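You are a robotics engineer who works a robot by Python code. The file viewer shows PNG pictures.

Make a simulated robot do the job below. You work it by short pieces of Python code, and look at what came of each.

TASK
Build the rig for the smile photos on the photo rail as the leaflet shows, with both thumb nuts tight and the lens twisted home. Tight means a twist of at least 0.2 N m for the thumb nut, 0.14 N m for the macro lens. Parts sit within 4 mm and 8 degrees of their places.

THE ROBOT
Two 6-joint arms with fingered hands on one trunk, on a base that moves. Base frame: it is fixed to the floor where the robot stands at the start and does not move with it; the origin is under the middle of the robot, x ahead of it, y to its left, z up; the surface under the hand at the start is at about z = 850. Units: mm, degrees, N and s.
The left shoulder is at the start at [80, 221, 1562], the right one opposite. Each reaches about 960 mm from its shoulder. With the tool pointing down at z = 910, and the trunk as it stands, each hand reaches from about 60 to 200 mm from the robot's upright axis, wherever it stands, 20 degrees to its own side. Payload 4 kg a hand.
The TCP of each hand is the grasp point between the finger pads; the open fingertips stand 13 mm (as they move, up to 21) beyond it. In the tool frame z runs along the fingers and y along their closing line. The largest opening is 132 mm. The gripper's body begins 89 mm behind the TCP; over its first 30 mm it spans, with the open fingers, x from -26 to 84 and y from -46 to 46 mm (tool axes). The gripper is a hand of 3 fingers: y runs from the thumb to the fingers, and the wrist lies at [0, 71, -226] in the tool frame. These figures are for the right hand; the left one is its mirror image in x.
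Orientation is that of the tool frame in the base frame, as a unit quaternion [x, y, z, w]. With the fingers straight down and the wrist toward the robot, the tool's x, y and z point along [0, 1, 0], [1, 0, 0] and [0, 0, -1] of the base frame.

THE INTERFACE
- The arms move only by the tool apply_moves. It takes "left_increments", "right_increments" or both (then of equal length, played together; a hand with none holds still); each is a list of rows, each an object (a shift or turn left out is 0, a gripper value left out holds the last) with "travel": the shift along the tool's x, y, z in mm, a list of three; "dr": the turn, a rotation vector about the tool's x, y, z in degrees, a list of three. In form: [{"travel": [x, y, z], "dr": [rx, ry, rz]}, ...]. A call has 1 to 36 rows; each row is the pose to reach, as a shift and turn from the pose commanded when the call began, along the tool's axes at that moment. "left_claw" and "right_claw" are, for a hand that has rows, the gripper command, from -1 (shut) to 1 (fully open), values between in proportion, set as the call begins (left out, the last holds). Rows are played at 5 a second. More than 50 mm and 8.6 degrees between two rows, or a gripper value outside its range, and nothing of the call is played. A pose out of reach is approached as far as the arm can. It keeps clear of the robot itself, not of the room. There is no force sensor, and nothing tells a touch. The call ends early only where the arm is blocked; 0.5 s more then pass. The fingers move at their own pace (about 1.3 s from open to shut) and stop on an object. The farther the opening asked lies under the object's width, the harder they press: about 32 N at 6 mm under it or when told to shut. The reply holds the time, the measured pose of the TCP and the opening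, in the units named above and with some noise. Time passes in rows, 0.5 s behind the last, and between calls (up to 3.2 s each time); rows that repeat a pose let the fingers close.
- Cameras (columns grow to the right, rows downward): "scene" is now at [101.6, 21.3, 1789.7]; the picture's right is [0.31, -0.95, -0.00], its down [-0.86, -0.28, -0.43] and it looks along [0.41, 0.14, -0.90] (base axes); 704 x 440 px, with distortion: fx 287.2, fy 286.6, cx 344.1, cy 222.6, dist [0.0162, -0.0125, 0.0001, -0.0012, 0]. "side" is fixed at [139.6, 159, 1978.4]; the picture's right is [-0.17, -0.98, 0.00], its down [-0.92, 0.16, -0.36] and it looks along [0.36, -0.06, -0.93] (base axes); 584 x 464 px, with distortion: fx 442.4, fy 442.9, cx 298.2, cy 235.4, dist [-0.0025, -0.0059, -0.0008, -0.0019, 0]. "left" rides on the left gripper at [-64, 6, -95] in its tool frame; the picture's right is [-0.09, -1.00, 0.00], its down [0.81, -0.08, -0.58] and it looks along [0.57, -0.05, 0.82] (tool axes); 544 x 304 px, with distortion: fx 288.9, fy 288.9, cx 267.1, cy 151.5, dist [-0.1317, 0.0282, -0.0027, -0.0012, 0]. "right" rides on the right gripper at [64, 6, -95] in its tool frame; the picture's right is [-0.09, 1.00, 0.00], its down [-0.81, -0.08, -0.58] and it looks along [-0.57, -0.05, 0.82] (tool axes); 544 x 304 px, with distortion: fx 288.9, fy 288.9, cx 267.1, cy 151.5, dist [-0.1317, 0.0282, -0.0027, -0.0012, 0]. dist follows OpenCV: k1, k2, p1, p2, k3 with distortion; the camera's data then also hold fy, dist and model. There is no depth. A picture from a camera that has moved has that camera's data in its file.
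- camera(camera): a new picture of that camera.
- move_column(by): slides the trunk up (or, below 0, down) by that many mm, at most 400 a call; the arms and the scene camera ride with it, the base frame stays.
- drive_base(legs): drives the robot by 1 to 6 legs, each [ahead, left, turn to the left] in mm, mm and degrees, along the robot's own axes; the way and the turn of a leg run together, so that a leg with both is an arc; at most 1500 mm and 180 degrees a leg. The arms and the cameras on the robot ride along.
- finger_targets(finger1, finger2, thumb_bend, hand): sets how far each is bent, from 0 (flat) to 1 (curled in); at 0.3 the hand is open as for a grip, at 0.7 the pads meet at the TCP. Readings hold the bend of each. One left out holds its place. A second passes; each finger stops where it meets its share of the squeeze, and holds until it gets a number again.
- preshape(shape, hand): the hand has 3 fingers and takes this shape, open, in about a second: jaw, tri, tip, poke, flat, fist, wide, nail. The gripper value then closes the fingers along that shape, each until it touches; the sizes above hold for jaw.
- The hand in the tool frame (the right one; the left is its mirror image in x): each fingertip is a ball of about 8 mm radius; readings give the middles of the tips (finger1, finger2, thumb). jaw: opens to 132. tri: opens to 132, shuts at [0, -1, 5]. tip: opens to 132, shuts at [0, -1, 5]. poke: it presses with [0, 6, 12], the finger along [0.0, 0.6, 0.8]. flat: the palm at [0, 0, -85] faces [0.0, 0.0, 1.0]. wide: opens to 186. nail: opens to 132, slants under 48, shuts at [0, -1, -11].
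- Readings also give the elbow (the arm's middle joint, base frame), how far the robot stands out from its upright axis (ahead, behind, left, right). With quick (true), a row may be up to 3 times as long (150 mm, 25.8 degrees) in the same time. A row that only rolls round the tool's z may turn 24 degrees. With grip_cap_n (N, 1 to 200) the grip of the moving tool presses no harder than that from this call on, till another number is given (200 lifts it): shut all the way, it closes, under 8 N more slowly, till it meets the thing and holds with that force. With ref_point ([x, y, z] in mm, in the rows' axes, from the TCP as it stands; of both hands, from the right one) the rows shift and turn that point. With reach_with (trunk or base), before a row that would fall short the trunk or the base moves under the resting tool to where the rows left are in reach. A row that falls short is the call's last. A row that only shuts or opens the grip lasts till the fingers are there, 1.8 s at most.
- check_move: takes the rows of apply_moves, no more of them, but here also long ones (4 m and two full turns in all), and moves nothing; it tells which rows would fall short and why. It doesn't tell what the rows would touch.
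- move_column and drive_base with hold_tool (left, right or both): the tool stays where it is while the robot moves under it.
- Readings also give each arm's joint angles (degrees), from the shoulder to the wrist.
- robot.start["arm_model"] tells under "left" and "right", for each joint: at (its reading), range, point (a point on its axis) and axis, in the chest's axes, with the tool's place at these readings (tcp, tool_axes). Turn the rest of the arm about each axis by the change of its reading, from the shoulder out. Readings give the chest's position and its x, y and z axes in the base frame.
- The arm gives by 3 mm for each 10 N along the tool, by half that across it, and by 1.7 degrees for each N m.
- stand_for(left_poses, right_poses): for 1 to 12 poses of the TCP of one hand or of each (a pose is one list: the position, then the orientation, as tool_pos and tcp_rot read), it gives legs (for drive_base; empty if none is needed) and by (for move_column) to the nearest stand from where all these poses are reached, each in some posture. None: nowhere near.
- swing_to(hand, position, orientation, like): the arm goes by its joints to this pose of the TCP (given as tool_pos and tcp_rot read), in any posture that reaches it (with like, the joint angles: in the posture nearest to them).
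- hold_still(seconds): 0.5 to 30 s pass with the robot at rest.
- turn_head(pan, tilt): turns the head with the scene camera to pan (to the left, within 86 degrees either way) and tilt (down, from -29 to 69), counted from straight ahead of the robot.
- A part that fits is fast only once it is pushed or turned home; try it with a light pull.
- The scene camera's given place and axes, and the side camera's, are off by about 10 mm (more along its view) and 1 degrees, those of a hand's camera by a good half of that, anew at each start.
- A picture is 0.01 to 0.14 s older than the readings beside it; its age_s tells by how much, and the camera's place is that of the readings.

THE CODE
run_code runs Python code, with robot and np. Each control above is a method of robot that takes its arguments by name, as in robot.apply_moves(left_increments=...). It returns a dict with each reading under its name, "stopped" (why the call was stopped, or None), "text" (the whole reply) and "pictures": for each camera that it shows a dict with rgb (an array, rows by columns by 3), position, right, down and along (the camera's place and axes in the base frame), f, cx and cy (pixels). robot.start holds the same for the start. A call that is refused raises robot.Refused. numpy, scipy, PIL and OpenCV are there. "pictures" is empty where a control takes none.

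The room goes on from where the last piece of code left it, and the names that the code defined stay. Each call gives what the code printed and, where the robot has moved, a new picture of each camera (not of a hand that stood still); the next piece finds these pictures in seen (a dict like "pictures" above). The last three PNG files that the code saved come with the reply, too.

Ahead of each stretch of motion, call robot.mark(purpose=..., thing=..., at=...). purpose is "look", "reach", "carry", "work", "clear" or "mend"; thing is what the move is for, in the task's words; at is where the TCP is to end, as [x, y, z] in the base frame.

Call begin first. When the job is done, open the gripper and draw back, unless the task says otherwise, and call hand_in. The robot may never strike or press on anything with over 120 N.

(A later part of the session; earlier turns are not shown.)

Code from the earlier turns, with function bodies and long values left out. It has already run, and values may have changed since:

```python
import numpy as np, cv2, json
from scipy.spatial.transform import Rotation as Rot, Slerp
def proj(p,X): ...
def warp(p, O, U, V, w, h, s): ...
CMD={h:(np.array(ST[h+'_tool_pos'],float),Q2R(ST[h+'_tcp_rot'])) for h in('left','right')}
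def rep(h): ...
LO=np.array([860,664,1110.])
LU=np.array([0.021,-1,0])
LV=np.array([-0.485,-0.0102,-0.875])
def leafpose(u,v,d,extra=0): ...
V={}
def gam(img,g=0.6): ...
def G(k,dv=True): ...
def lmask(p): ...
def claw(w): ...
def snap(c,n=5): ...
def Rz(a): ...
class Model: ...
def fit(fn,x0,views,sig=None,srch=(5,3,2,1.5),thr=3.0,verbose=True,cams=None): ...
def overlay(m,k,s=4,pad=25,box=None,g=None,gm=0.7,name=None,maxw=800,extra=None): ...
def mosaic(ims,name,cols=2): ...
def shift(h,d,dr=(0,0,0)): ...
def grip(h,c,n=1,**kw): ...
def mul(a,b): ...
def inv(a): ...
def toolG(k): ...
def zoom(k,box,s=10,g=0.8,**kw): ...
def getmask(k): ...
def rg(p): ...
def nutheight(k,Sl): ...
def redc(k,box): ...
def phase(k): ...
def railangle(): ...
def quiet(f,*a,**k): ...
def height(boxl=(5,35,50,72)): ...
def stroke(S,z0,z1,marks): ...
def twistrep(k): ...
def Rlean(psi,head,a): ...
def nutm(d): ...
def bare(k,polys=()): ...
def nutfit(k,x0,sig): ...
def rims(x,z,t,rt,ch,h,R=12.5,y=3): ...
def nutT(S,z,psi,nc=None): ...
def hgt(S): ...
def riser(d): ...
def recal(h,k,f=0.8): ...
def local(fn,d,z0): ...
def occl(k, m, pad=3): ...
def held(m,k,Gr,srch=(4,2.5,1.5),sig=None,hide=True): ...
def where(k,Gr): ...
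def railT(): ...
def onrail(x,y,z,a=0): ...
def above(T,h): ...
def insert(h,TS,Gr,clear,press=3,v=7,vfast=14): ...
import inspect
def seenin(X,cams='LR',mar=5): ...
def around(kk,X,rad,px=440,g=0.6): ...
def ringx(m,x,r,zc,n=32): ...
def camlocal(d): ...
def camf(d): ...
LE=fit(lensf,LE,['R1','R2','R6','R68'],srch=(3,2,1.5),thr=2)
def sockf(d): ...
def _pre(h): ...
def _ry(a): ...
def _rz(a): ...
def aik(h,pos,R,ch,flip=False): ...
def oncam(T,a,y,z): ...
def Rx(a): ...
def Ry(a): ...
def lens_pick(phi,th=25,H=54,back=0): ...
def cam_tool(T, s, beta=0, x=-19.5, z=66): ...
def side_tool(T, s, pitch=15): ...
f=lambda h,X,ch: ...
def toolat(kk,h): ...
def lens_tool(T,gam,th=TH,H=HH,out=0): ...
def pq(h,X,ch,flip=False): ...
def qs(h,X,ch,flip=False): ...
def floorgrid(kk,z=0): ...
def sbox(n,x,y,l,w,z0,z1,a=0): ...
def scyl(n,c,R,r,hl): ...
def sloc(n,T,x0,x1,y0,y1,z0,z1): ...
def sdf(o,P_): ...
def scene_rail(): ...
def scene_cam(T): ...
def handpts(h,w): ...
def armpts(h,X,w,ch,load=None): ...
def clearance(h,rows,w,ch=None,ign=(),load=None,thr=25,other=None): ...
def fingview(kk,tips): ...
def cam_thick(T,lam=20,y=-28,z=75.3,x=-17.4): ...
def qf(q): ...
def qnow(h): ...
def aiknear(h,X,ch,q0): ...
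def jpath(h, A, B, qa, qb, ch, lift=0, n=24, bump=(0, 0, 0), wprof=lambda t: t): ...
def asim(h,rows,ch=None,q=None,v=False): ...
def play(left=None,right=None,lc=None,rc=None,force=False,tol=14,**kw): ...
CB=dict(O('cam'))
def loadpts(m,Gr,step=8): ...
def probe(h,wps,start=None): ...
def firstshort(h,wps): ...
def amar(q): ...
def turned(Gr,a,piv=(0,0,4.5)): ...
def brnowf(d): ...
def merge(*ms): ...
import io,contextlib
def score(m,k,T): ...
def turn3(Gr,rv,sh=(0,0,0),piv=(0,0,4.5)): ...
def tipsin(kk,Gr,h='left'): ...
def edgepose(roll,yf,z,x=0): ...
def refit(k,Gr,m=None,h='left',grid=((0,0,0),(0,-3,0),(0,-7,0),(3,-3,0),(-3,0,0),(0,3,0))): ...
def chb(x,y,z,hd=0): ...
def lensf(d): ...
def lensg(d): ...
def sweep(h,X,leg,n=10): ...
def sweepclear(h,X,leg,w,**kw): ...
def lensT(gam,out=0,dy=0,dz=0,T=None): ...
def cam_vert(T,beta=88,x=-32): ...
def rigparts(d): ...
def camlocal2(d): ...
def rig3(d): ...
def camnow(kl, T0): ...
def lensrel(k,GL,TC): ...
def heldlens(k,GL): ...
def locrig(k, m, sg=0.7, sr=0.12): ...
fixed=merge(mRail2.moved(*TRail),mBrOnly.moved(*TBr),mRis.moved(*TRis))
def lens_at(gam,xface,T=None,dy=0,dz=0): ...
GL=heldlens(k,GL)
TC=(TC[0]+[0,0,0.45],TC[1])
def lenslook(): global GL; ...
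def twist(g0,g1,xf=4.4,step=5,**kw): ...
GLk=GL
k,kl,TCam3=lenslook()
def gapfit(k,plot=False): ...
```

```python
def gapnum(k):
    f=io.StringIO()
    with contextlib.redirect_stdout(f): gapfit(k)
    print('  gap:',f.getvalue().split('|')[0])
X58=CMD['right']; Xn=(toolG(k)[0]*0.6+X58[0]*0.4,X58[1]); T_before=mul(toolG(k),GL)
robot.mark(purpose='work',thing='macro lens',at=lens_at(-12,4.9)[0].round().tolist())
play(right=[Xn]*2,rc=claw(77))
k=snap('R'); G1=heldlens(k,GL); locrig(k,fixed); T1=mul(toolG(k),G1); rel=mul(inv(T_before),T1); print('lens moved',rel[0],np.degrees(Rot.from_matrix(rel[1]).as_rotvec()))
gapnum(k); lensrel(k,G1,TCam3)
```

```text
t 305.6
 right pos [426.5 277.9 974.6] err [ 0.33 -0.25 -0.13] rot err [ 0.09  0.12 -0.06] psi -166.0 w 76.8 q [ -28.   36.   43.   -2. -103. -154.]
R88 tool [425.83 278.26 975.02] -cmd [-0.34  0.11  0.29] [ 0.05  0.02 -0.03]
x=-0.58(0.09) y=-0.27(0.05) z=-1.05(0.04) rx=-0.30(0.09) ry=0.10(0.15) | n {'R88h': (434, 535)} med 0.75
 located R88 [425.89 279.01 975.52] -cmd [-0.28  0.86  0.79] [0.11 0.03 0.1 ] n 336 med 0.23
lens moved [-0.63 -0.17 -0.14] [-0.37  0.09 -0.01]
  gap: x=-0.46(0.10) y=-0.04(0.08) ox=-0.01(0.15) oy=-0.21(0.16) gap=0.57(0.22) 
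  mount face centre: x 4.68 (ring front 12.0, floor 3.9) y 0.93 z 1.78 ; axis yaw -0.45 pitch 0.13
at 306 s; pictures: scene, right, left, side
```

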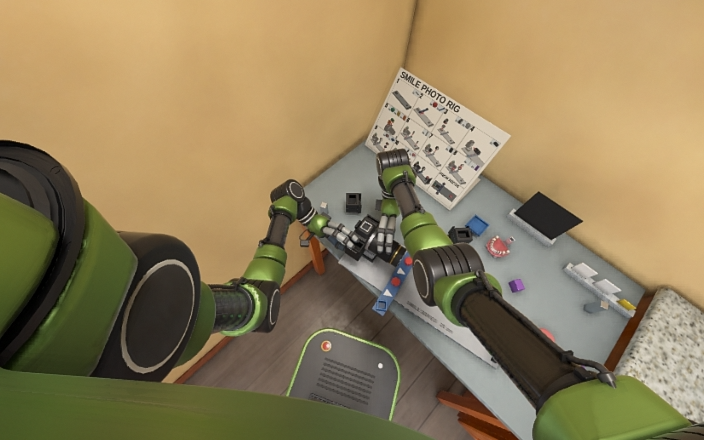

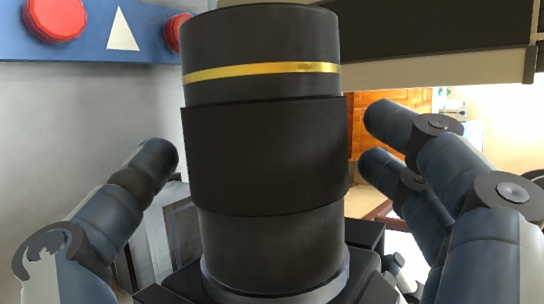

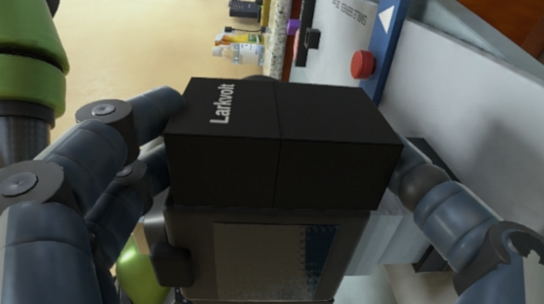

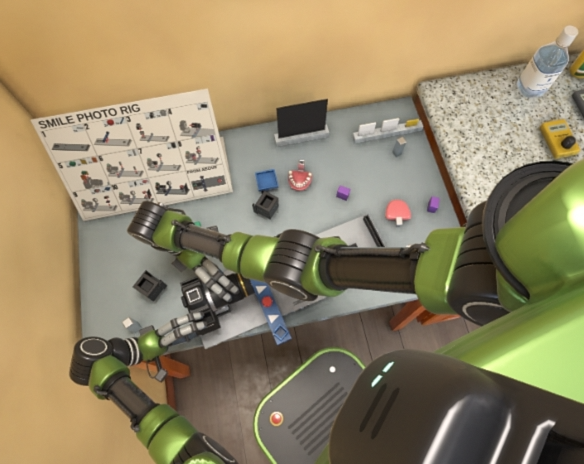

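```python
for i in range(2): G1=heldlens(k,G1)
lensrel(k,G1,TCam3)
GL=GLk; shift('right',(toolG(k)[0]-CMD['right'][0])*0.5)
rr=[lens_at(g_,5.6) for g_ in(54,46,38,30,22,14,6,-2,-8,-12)]; asim('right',rr); clearance('right',rr,77,other=([CMD['left']],69),thr=12); print(firstshort('right',rr))
play(right=rr)
grip('right',-1,grip_cap_n=16)
k,kl,TCam3=lenslook(); print(tipsin(k,GL,'right'))
```

```text
x=1.12(0.08) y=-0.23(0.04) z=-0.27(0.04) rx=0.10(0.07) ry=-0.73(0.11) | n {'R88h': (512, 532)} med 0.39
x=0.38(0.06) y=-0.13(0.03) z=-0.17(0.04) rx=0.05(0.06) ry=0.28(0.10) | n {'R88h': (513, 527)} med 0.29
  mount face centre: x 5.12 (ring front 12.0, floor 3.9) y 0.27 z 0.78 ; axis yaw -0.91 pitch 0.00
  right 10 rows, min margin 12 at 1, max dq 11, end [ -52.    9.   87.  -57.  -94. -124.]
  right clear: cam 7 (fing@9), hump 10 (fing@6), ARM 25 (fing/tip@9)
(None, '')
t 308.0
 right pos [422.3 275.7 977.2] err [-0.5  -0.39  1.27] rot err [-0.08 -0.01 -0.07] psi -166.1 w 76.9 q [ -52.    8.   88.  -57.  -94. -124.]
t 309.6
 right pos [423.3 275.  977.8] err [ 0.5  -1.09  1.87] rot err [-0.09  0.17 -0.03] psi -166.1 w 59.3 q [ -52.    8.   88.  -56.  -94. -124.]
  tips [[12.3, 36.9, 5.2], [-12.6, 39.1, 5.0], [-0.2, -38.1, 4.2]] [0.52, 0.51, 0.52]
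R89 tool [422.97 275.6  977.36] -cmd [ 0.17 -0.5   1.43] [-0.03  0.23 -0.01]
L37 tool [351.77 348.   969.71] -cmd [ 0.61 -1.49  1.74] [-0.12 -0.41 -0.28]
x=0.03(0.06) y=0.13(0.04) z=0.33(0.04) rx=0.50(0.06) ry=-0.59(0.09) | n {'R89h': (447, 449)} med 0.17
 located R89 [422.4  275.77 976.04] -cmd [-0.41 -0.32  0.12] [-0.01  0.27  0.04] n 460 med 0.34
x=0.08(0.31) y=0.29(0.32) z=0.14(0.31) rx=0.29(0.27) ry=-0.05(0.32) rz=0.11(0.11) vx=0.31(0.15) vy=-0.30(0.14) vz=1.18(0.18) vrx=-0.14(0.05) vry=-0.05(0.11) vrz=-0.06(0.05) | n {'L37': (506, 517)} med 0.24
  camera on rail [-126.26    0.71  918.8 ] [ 0.33  0.15 -0.34]
  mount face centre: x 5.21 (ring front 12.0, floor 3.9) y -0.28 z 0.72 ; axis yaw -0.44 pitch -0.47
   right rot err about the twist axis 0.19 pos err (cam axes) [1.2 0.2 1.9]
   left rot err about the twist axis -0.38 pos err (cam axes) [1.8 0.1 0.7]
[[ -3.9  36.4  35.6]
 [  6.4  38.8  58.3]
 [  0.4 -38.5  48.2]]
at 310 s; pictures: scene, right, side
```

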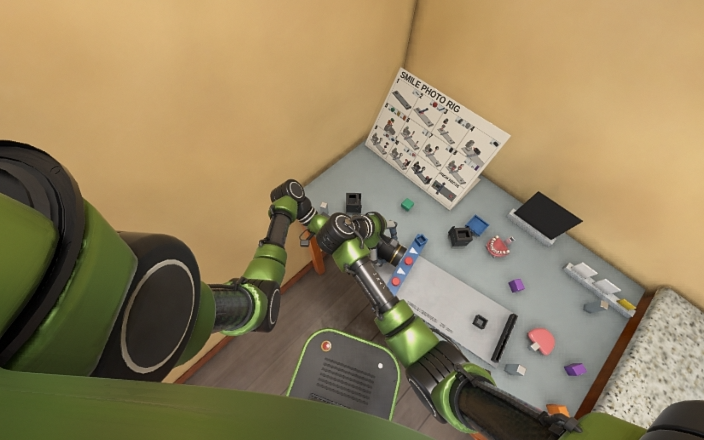

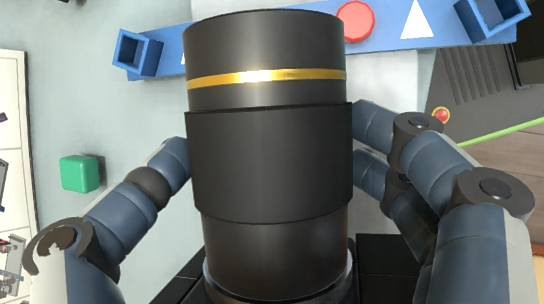

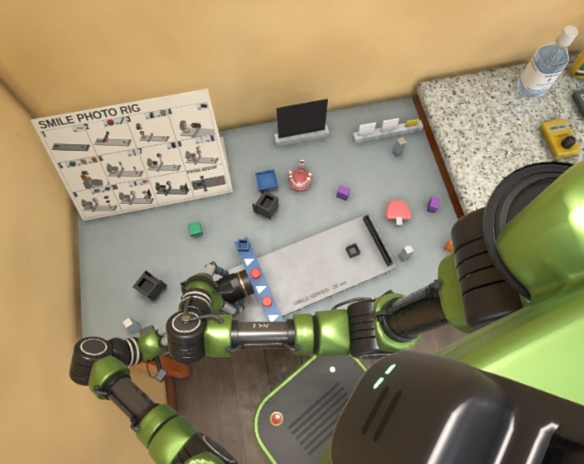

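```python
GAM=-12
TL=mul(toolG(k),GL); AXP=TL[0]+TL[1]@[0,0,48]; AXD=-TC[1][:,0]
shift('right',(toolG(k)[0]-CMD['right'][0]))
def twist2(dg,step=5,**kw):
    global GAM
    n=max(2,int(np.ceil(abs(dg)/step))+1); u=np.cumsum(np.r_[0.5,np.ones(n-2),0.5]); u/=u[-1]; p,R=CMD['right']; rr=[]
    for t in u: R_=Rot.from_rotvec(AXD*np.radians(dg*t)).as_matrix(); rr.append((R_@(p-AXP)+AXP,R_@R))
    asim('right',rr); i,why=firstshort('right',rr)
    if i is not None: raise RuntimeError('short %d %s'%(i,why))
    play(right=rr,**kw); GAM+=dg
robot.mark(purpose='work',thing='macro lens',at=CMD['right'][0].round().tolist())
twist2(35); rep('left')
k,kl,TCam3=lenslook(); print(tipsin(k,GL,'right')); gapnum('R89'); gapnum(k)
mosaic([zoom('R89',(170,0,370,304),3.2),zoom(k,(170,0,370,304),3.2)],'a.png',2)
```

```text
right 8 rows, min margin 14 at 7, max dq 5, end [ -38.   19.   78.  -27. -101. -143.]
t 311.8
 right pos [426.3 275.1 976.9] err [ 1.9  -1.16  1.32] rot err [ 0.19 -1.38 -0.35] psi -166.5 w 58.6 q [ -39.   18.   80.  -28. -101. -142.]
 left pos [352.1 347.9 969.5] err [ 0.94 -1.59  1.53] rot err [-0.32  0.04 -0.21] psi -69.2 w 67.8 q [  14.    5.   73.   41. -103. -120.]
R90 tool [426.17 275.71 976.8 ] -cmd [ 1.77 -0.55  1.23] [ 0.26 -1.41 -0.33]
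L38 tool [351.41 348.26 969.9 ] -cmd [ 0.26 -1.22  1.93] [-0.32  0.05 -0.24]
x=0.91(0.06) y=-0.22(0.04) z=-0.01(0.04) rx=-0.40(0.06) ry=0.10(0.09) | n {'R90h': (476, 478)} med 0.21
 located R90 [426.02 276.69 976.23] -cmd [1.62 0.43 0.65] [ 0.34 -1.35 -0.26] n 524 med 0.43
x=-0.36(0.31) y=0.42(0.31) z=0.06(0.29) rx=0.04(0.26) ry=1.68(0.31) rz=0.16(0.10) vx=-0.57(0.14) vy=-0.16(0.13) vz=0.62(0.18) vrx=-0.15(0.04) vry=-0.01(0.11) vrz=-0.07(0.05) | n {'L38': (497, 514)} med 0.18
  camera on rail [-126.49    0.31  918.72] [ 0.37  0.32 -2.08]
  mount face centre: x 5.25 (ring front 12.0, floor 3.9) y 0.30 z 0.26 ; axis yaw -0.70 pitch -0.02
   right rot err about the twist axis -1.38 pos err (cam axes) [1.6 1.6 1.3]
   left rot err about the twist axis 0.12 pos err (cam axes) [1.8 0.5 1.5]
[[ -3.8  38.9  35.4]
 [  6.2  38.2  58.6]
 [ -1.9 -36.4  47.5]]
  gap: x=0.20(0.16) y=-0.02(0.07) ox=0.06(0.14) oy=0.02(0.12) gap=-0.26(0.21) 
  gap: x=-0.07(0.08) y=0.02(0.07) ox=0.05(0.14) oy=0.12(0.15) gap=0.35(0.20)
at 312 s; pictures: scene, right, left, side, a.png
```

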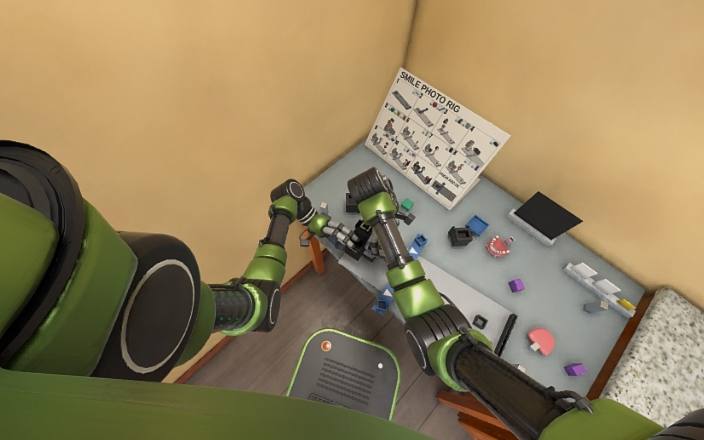

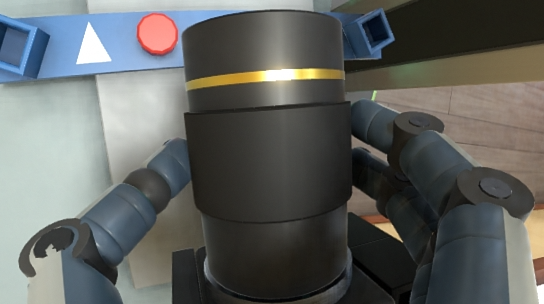

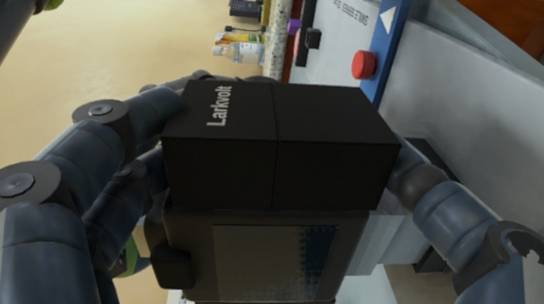

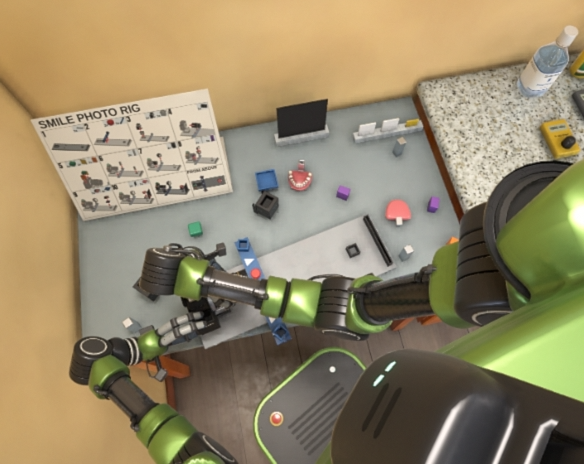

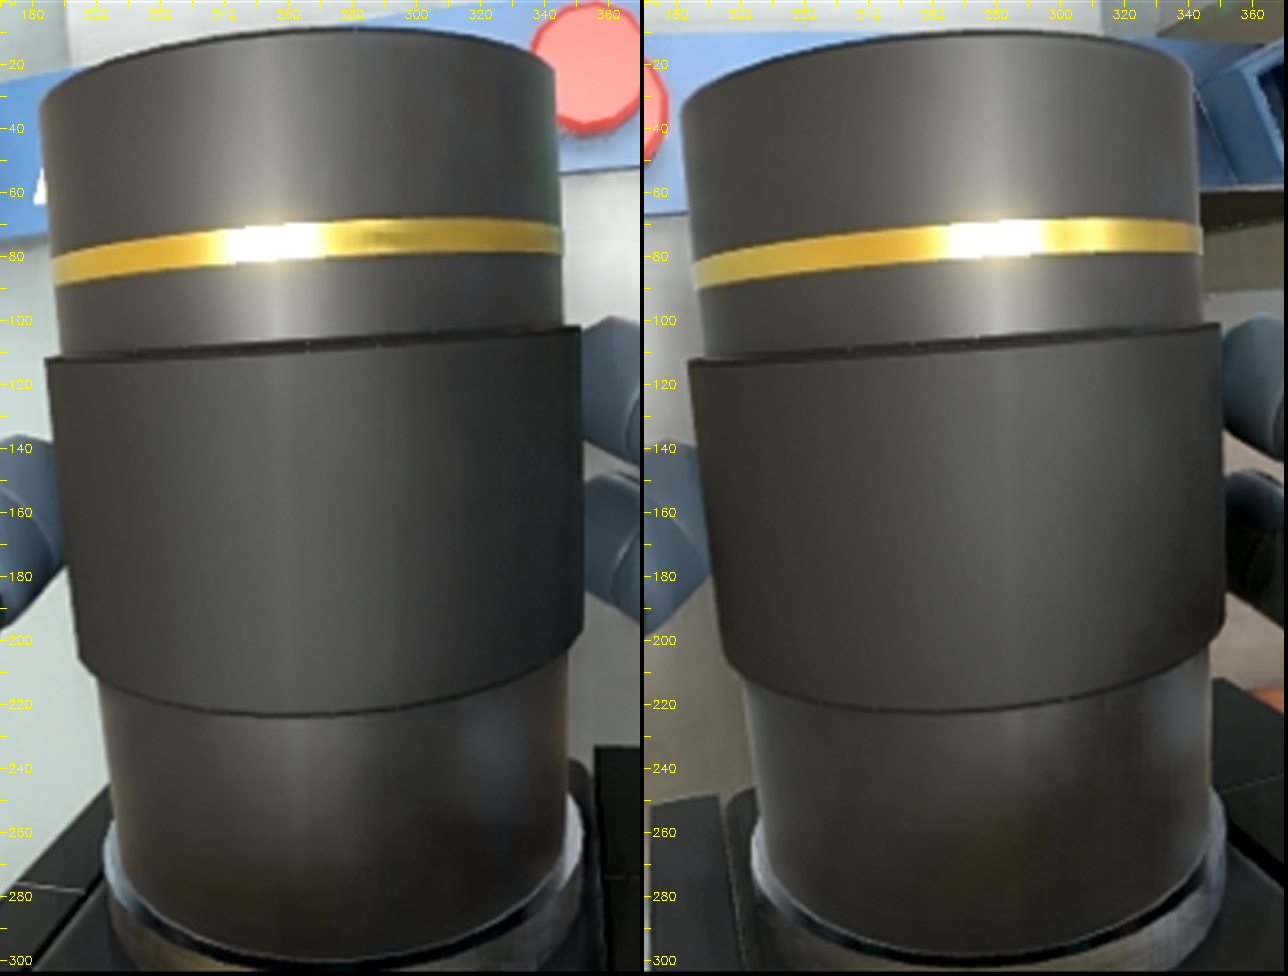

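```python
mosaic([zoom(kk,(190,240,370,304),8) for kk in('R86','R89','R90')],'a.png',1)
```

```text
at 312 s; pictures: a.png
```

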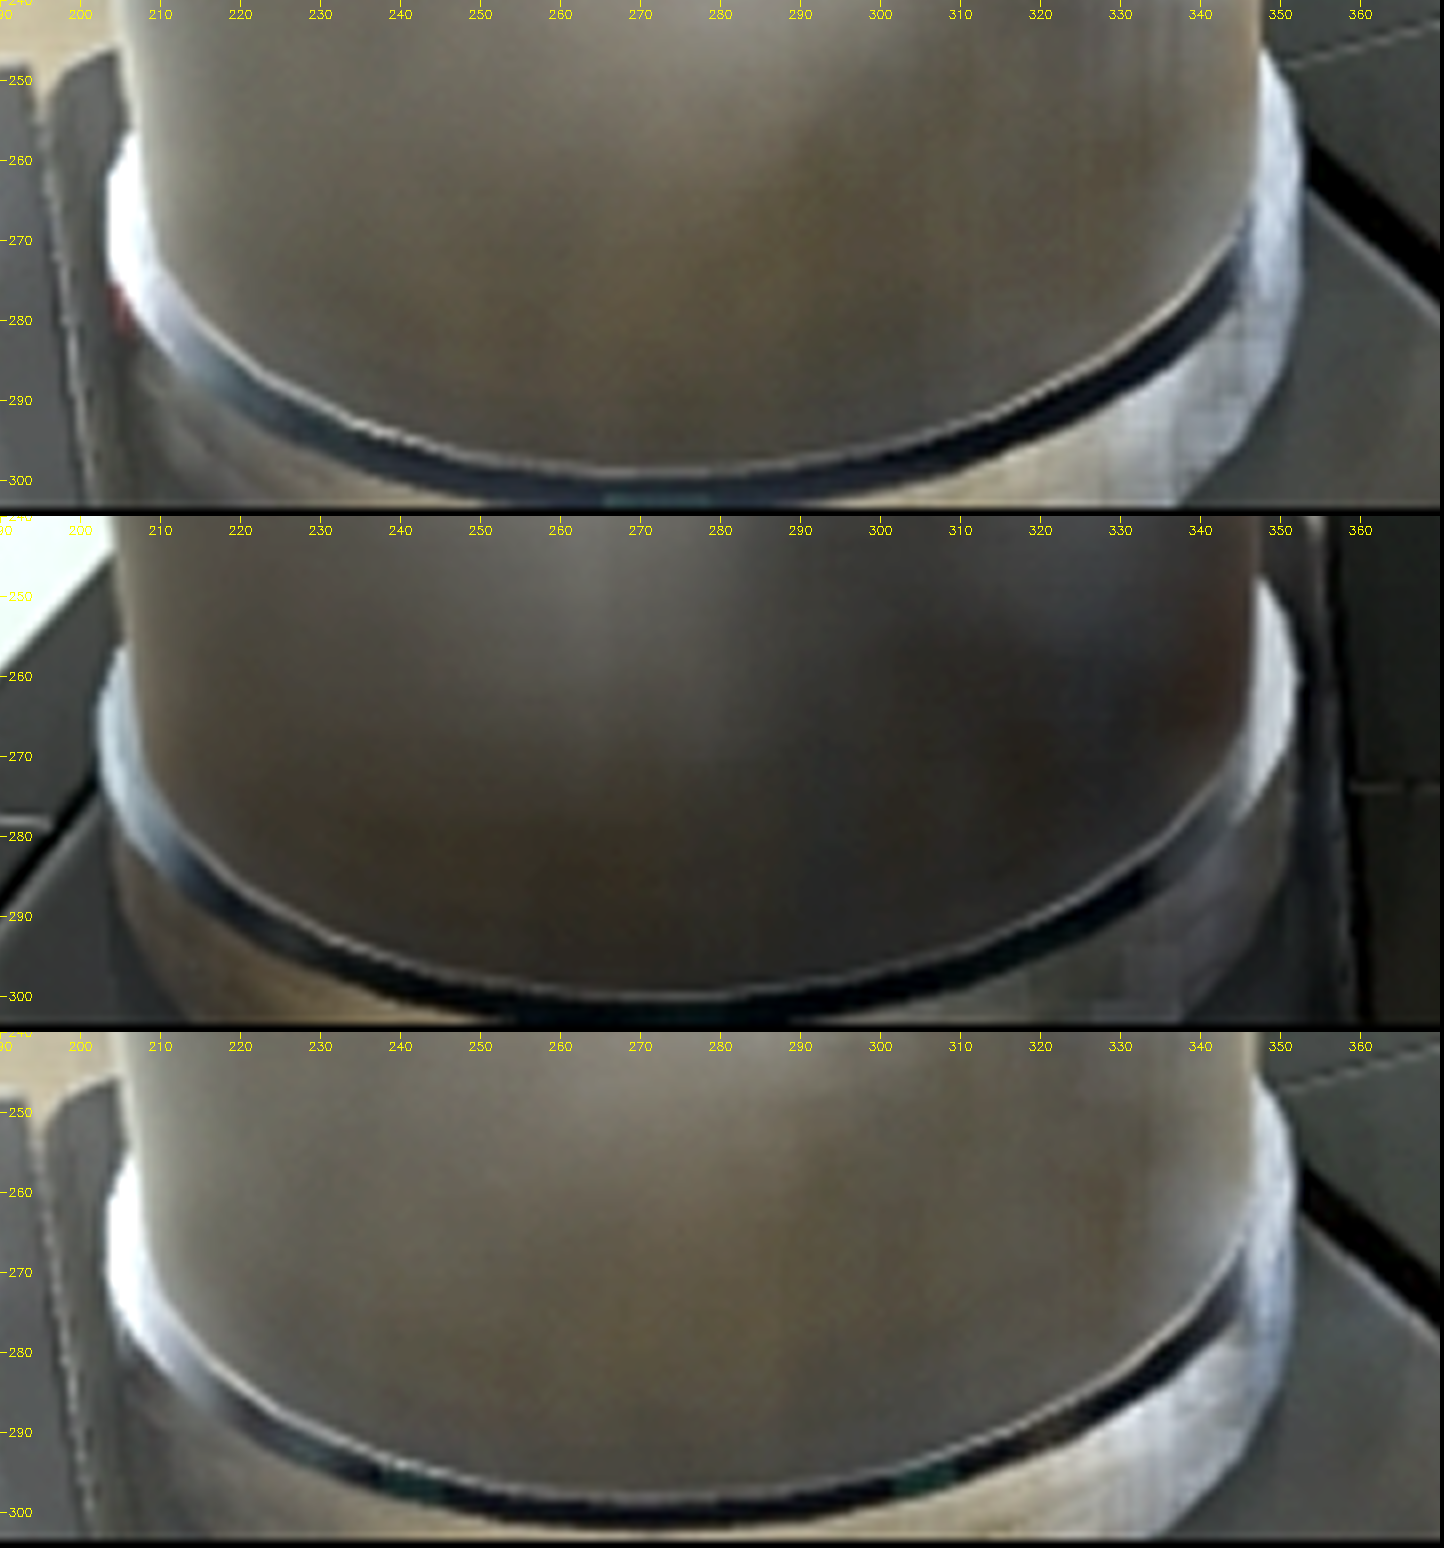

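```python
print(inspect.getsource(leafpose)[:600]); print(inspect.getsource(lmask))
LOn,LU_,LV_=np.array(LO,float),np.array(LU,float),np.array(LV,float)
def panelviews(a,b):
    X=LOn+LU_*a+LV_*b; out=[]
    for kk,uv,d in seenin(X,mar=25):
        g=G(kk); mk_=getmask(kk)
        pts_=proj(g,np.array([X+LU_*i+LV_*j for i in(-30,0,30) for j in(-25,0,25)])); ins=(pts_[:,0]>0)&(pts_[:,0]<543)&(pts_[:,1]>0)&(pts_[:,1]<303)
        vis=np.mean([ins[i] and (mk_ is None or mk_[int(p_[1]),int(p_[0])]>0) for i,p_ in enumerate(pts_)])
        J=np.c_[pts_[7]-pts_[1],pts_[5]-pts_[3]]/[60,50]; out.append((np.sqrt(abs(np.linalg.det(J)))*vis**2,kk,round(vis,1)))
    return sorted(out,reverse=True)[:3]
ims=[]
for r_,b in enumerate((75,160,250)):
    for c_,a in enumerate((55,155,255,355)):
        pv=panelviews(a,b); print(r_*4+c_+1,[(round(x_[0],1),x_[1]) for x_ in pv])
        if pv and r_>0:
            im=warp(G(pv[0][1]),LOn+LU_*(a-55)+LV_*(b-48),LU_,LV_,110,96,4); ims.append(gam(im,0.8))
mosaic(ims,'a.png',4)
```

```text
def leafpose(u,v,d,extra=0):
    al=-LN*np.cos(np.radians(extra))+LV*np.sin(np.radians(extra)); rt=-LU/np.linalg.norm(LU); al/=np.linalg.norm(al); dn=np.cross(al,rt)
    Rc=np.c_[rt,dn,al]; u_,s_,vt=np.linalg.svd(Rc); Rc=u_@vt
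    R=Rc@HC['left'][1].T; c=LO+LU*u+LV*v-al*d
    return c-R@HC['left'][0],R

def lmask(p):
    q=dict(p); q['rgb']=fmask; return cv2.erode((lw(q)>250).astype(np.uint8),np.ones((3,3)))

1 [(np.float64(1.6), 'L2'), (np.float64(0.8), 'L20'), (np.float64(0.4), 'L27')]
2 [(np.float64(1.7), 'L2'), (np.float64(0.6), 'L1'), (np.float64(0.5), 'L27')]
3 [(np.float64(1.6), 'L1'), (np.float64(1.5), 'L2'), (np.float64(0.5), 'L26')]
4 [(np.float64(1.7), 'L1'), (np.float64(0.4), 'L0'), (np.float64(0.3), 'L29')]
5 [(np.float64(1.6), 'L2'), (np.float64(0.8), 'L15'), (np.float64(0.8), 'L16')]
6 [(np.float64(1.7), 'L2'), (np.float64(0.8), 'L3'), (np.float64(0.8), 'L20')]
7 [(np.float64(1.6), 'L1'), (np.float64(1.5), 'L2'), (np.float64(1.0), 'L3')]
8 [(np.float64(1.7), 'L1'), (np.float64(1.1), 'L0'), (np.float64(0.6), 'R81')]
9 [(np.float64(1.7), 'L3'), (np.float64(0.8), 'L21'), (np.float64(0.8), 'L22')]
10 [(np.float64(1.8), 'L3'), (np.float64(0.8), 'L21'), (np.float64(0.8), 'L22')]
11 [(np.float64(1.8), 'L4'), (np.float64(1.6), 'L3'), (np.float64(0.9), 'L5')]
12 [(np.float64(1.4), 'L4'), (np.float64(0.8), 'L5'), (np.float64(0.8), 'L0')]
at 312 s; pictures: a.png
```

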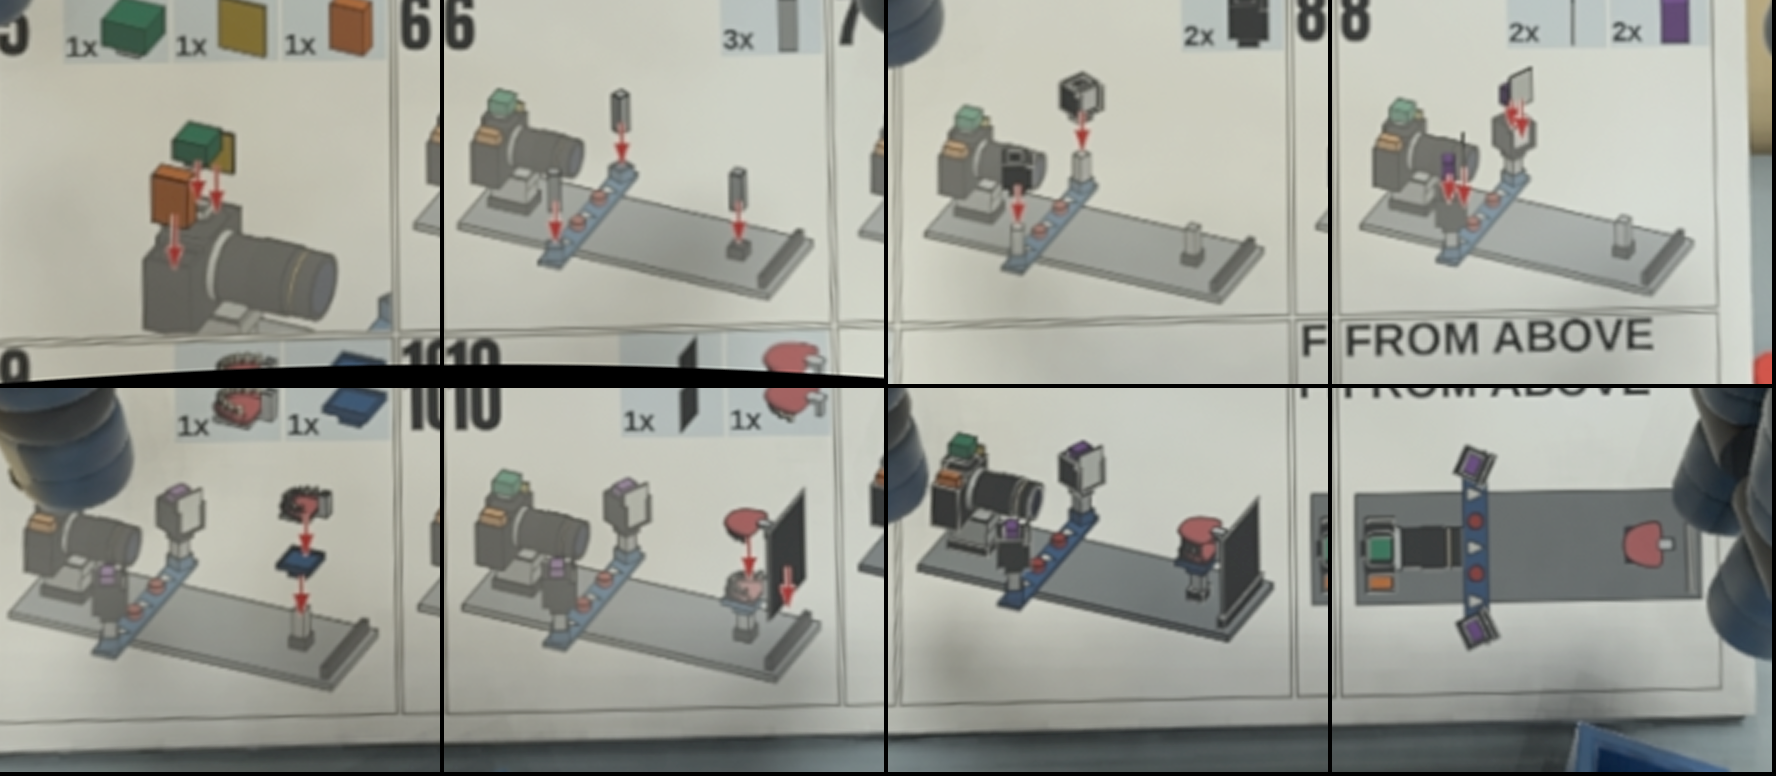

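```python
ims=[gam(warp(G('L2'),LOn+LU_*10+LV_*104,LU_,LV_,90,80,9),0.8),gam(warp(G('L4'),LOn+LU_*300+LV_*218,LU_,LV_,100,68,9),0.8)]
mosaic(ims,'a.png',2)
def gallery(X,rad,name,n=10,px=350,cams='LR',skip=()):
    lst=[]
    for kk,uv,d in sorted(seenin(X,cams),key=lambda a:a[2]):
        mk_=getmask(kk)
        if kk in skip or (mk_ is not None and mk_[uv[1],uv[0]]==0): continue
        dv=(np.array(X)-G(kk)['position']); dv/=np.linalg.norm(dv)
        if all(np.linalg.norm(dv-o[2])>0.12 for o in lst): lst.append((kk,d,dv))
    print([(a[0],a[1]) for a in lst[:n]]); ims=[around(a[0],X,rad,px,g=0.8) for a in lst[:n]]
    if name: mosaic(ims,name,5)
    return ims
gallery([643,360,870],40,'b.png',15)
mosaic(gallery([470,-315,875],45,None,5)+[np.zeros((1,1,3),np.uint8)]*0+gallery([855,-310,880],45,None,5),'c.png',5)
```

```text
[('L13', 250), ('L0', 318), ('L8', 332), ('R37', 337), ('R89', 343), ('R42', 355), ('L29', 381), ('L20', 392), ('L26', 404), ('L31', 412), ('L14', 429), ('R79', 658), ('R77', 665)]
[]
[('R0', 320), ('L32', 937)]
at 312 s; pictures: a.png, b.png, c.png
```

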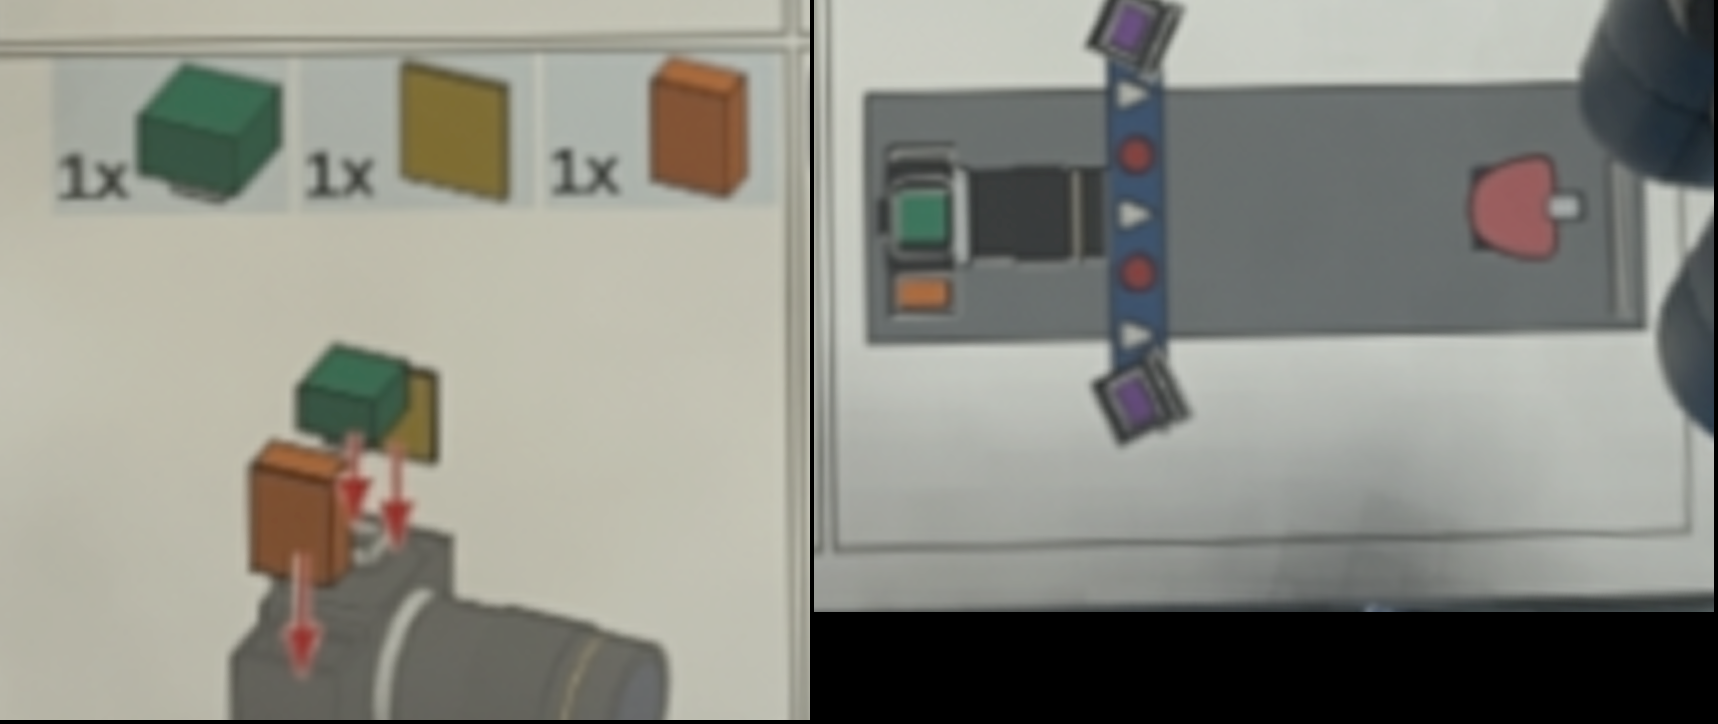

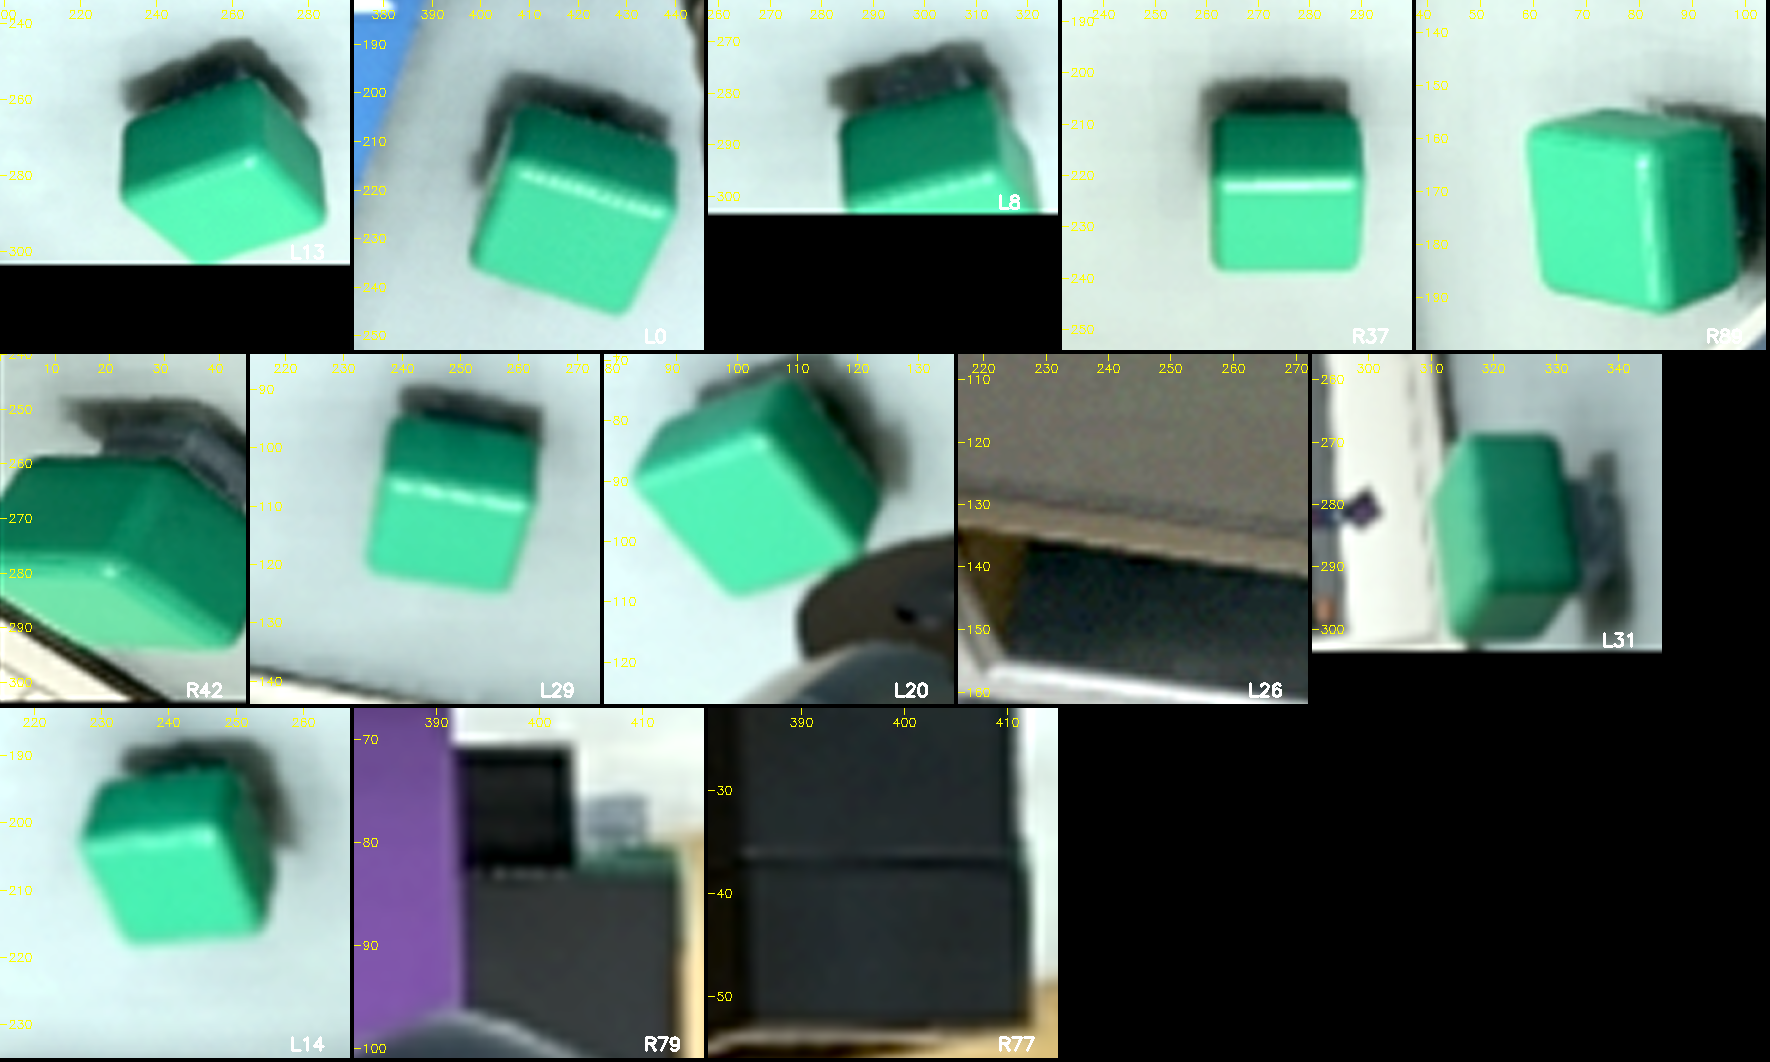

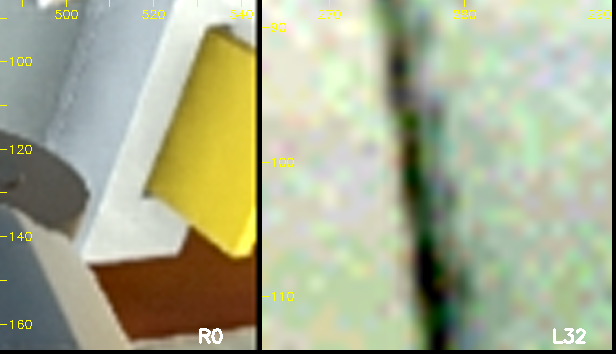

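```python
ZT=850.3
def rbox(m,l,w,z0,z1,r,c=(0,0)):
    a,b=l/2-r,w/2-r; zl,zh=z0+r,z1-r; o=np.r_[c,0.]
    for i in(-1,1):
        for j in(-1,1): m.cyl.append((o+[i*a,j*b,zl],o+[i*a,j*b,zh],r))
        for z in(zl,zh): m.cyl.append((o+[-a,i*b,z],o+[a,i*b,z],r)); m.cyl.append((o+[i*a,-b,z],o+[i*a,b,z],r))
    zc=o+[0,0,(z0+z1)/2]; H=(z1-z0)/2; e=r*0.3
    for hh in([l/2,b,H-r],[a,w/2,H-r],[a,b,H],[l/2-e,w/2-e,H-r],[l/2-e,b,H-e],[a,w/2-e,H-e]): m.occ.append((zc,np.eye(3),np.array(hh)))
    return m
def place(m,d): return m.moved((d['x'],d['y'],d.get('z',ZT)),Rz(d['a']))
def trigm(d): return rbox(Model().box((0,0),d['f'],d['f'],0,d['z0'],top=False),d['l'],d['w'],d['z0'],d['z1'],2.5)
TG=dict(x=643,y=360,a=0,l=32,w=32,z0=12,z1=33,f=18)
VT=['L13','L0','R37','R89','R82','L29','L20','L31','L14']
mosaic([overlay(place(trigm(TG),TG),kk,s=8,maxw=350,pad=10) for kk in VT],'a.png',5)
lastS=[kk for kk in V if kk[0]=='S'][-1]; lastC=[kk for kk in V if kk[0]=='C'][-1]; print(lastS,lastC)
OB=dict(x=470,y=-315,a=40,l=36,w=20,h=50); bx_=lambda d:place(Model().box((0,0),d['l'],d['w'],0,d['h']),d)
CD=dict(x=855,y=-310,a=93,l=36,w=3,h=45)
mosaic([overlay(bx_(OB),kk,s=12,maxw=440,pad=12) for kk in('S12','C44','C0','C25')]+[overlay(bx_(CD),kk,s=12,maxw=440,pad=12) for kk in('S12','C44','C25','R0')],'b.png',4)
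```

```text
S16 C48
at 312 s; pictures: a.png, b.png
```

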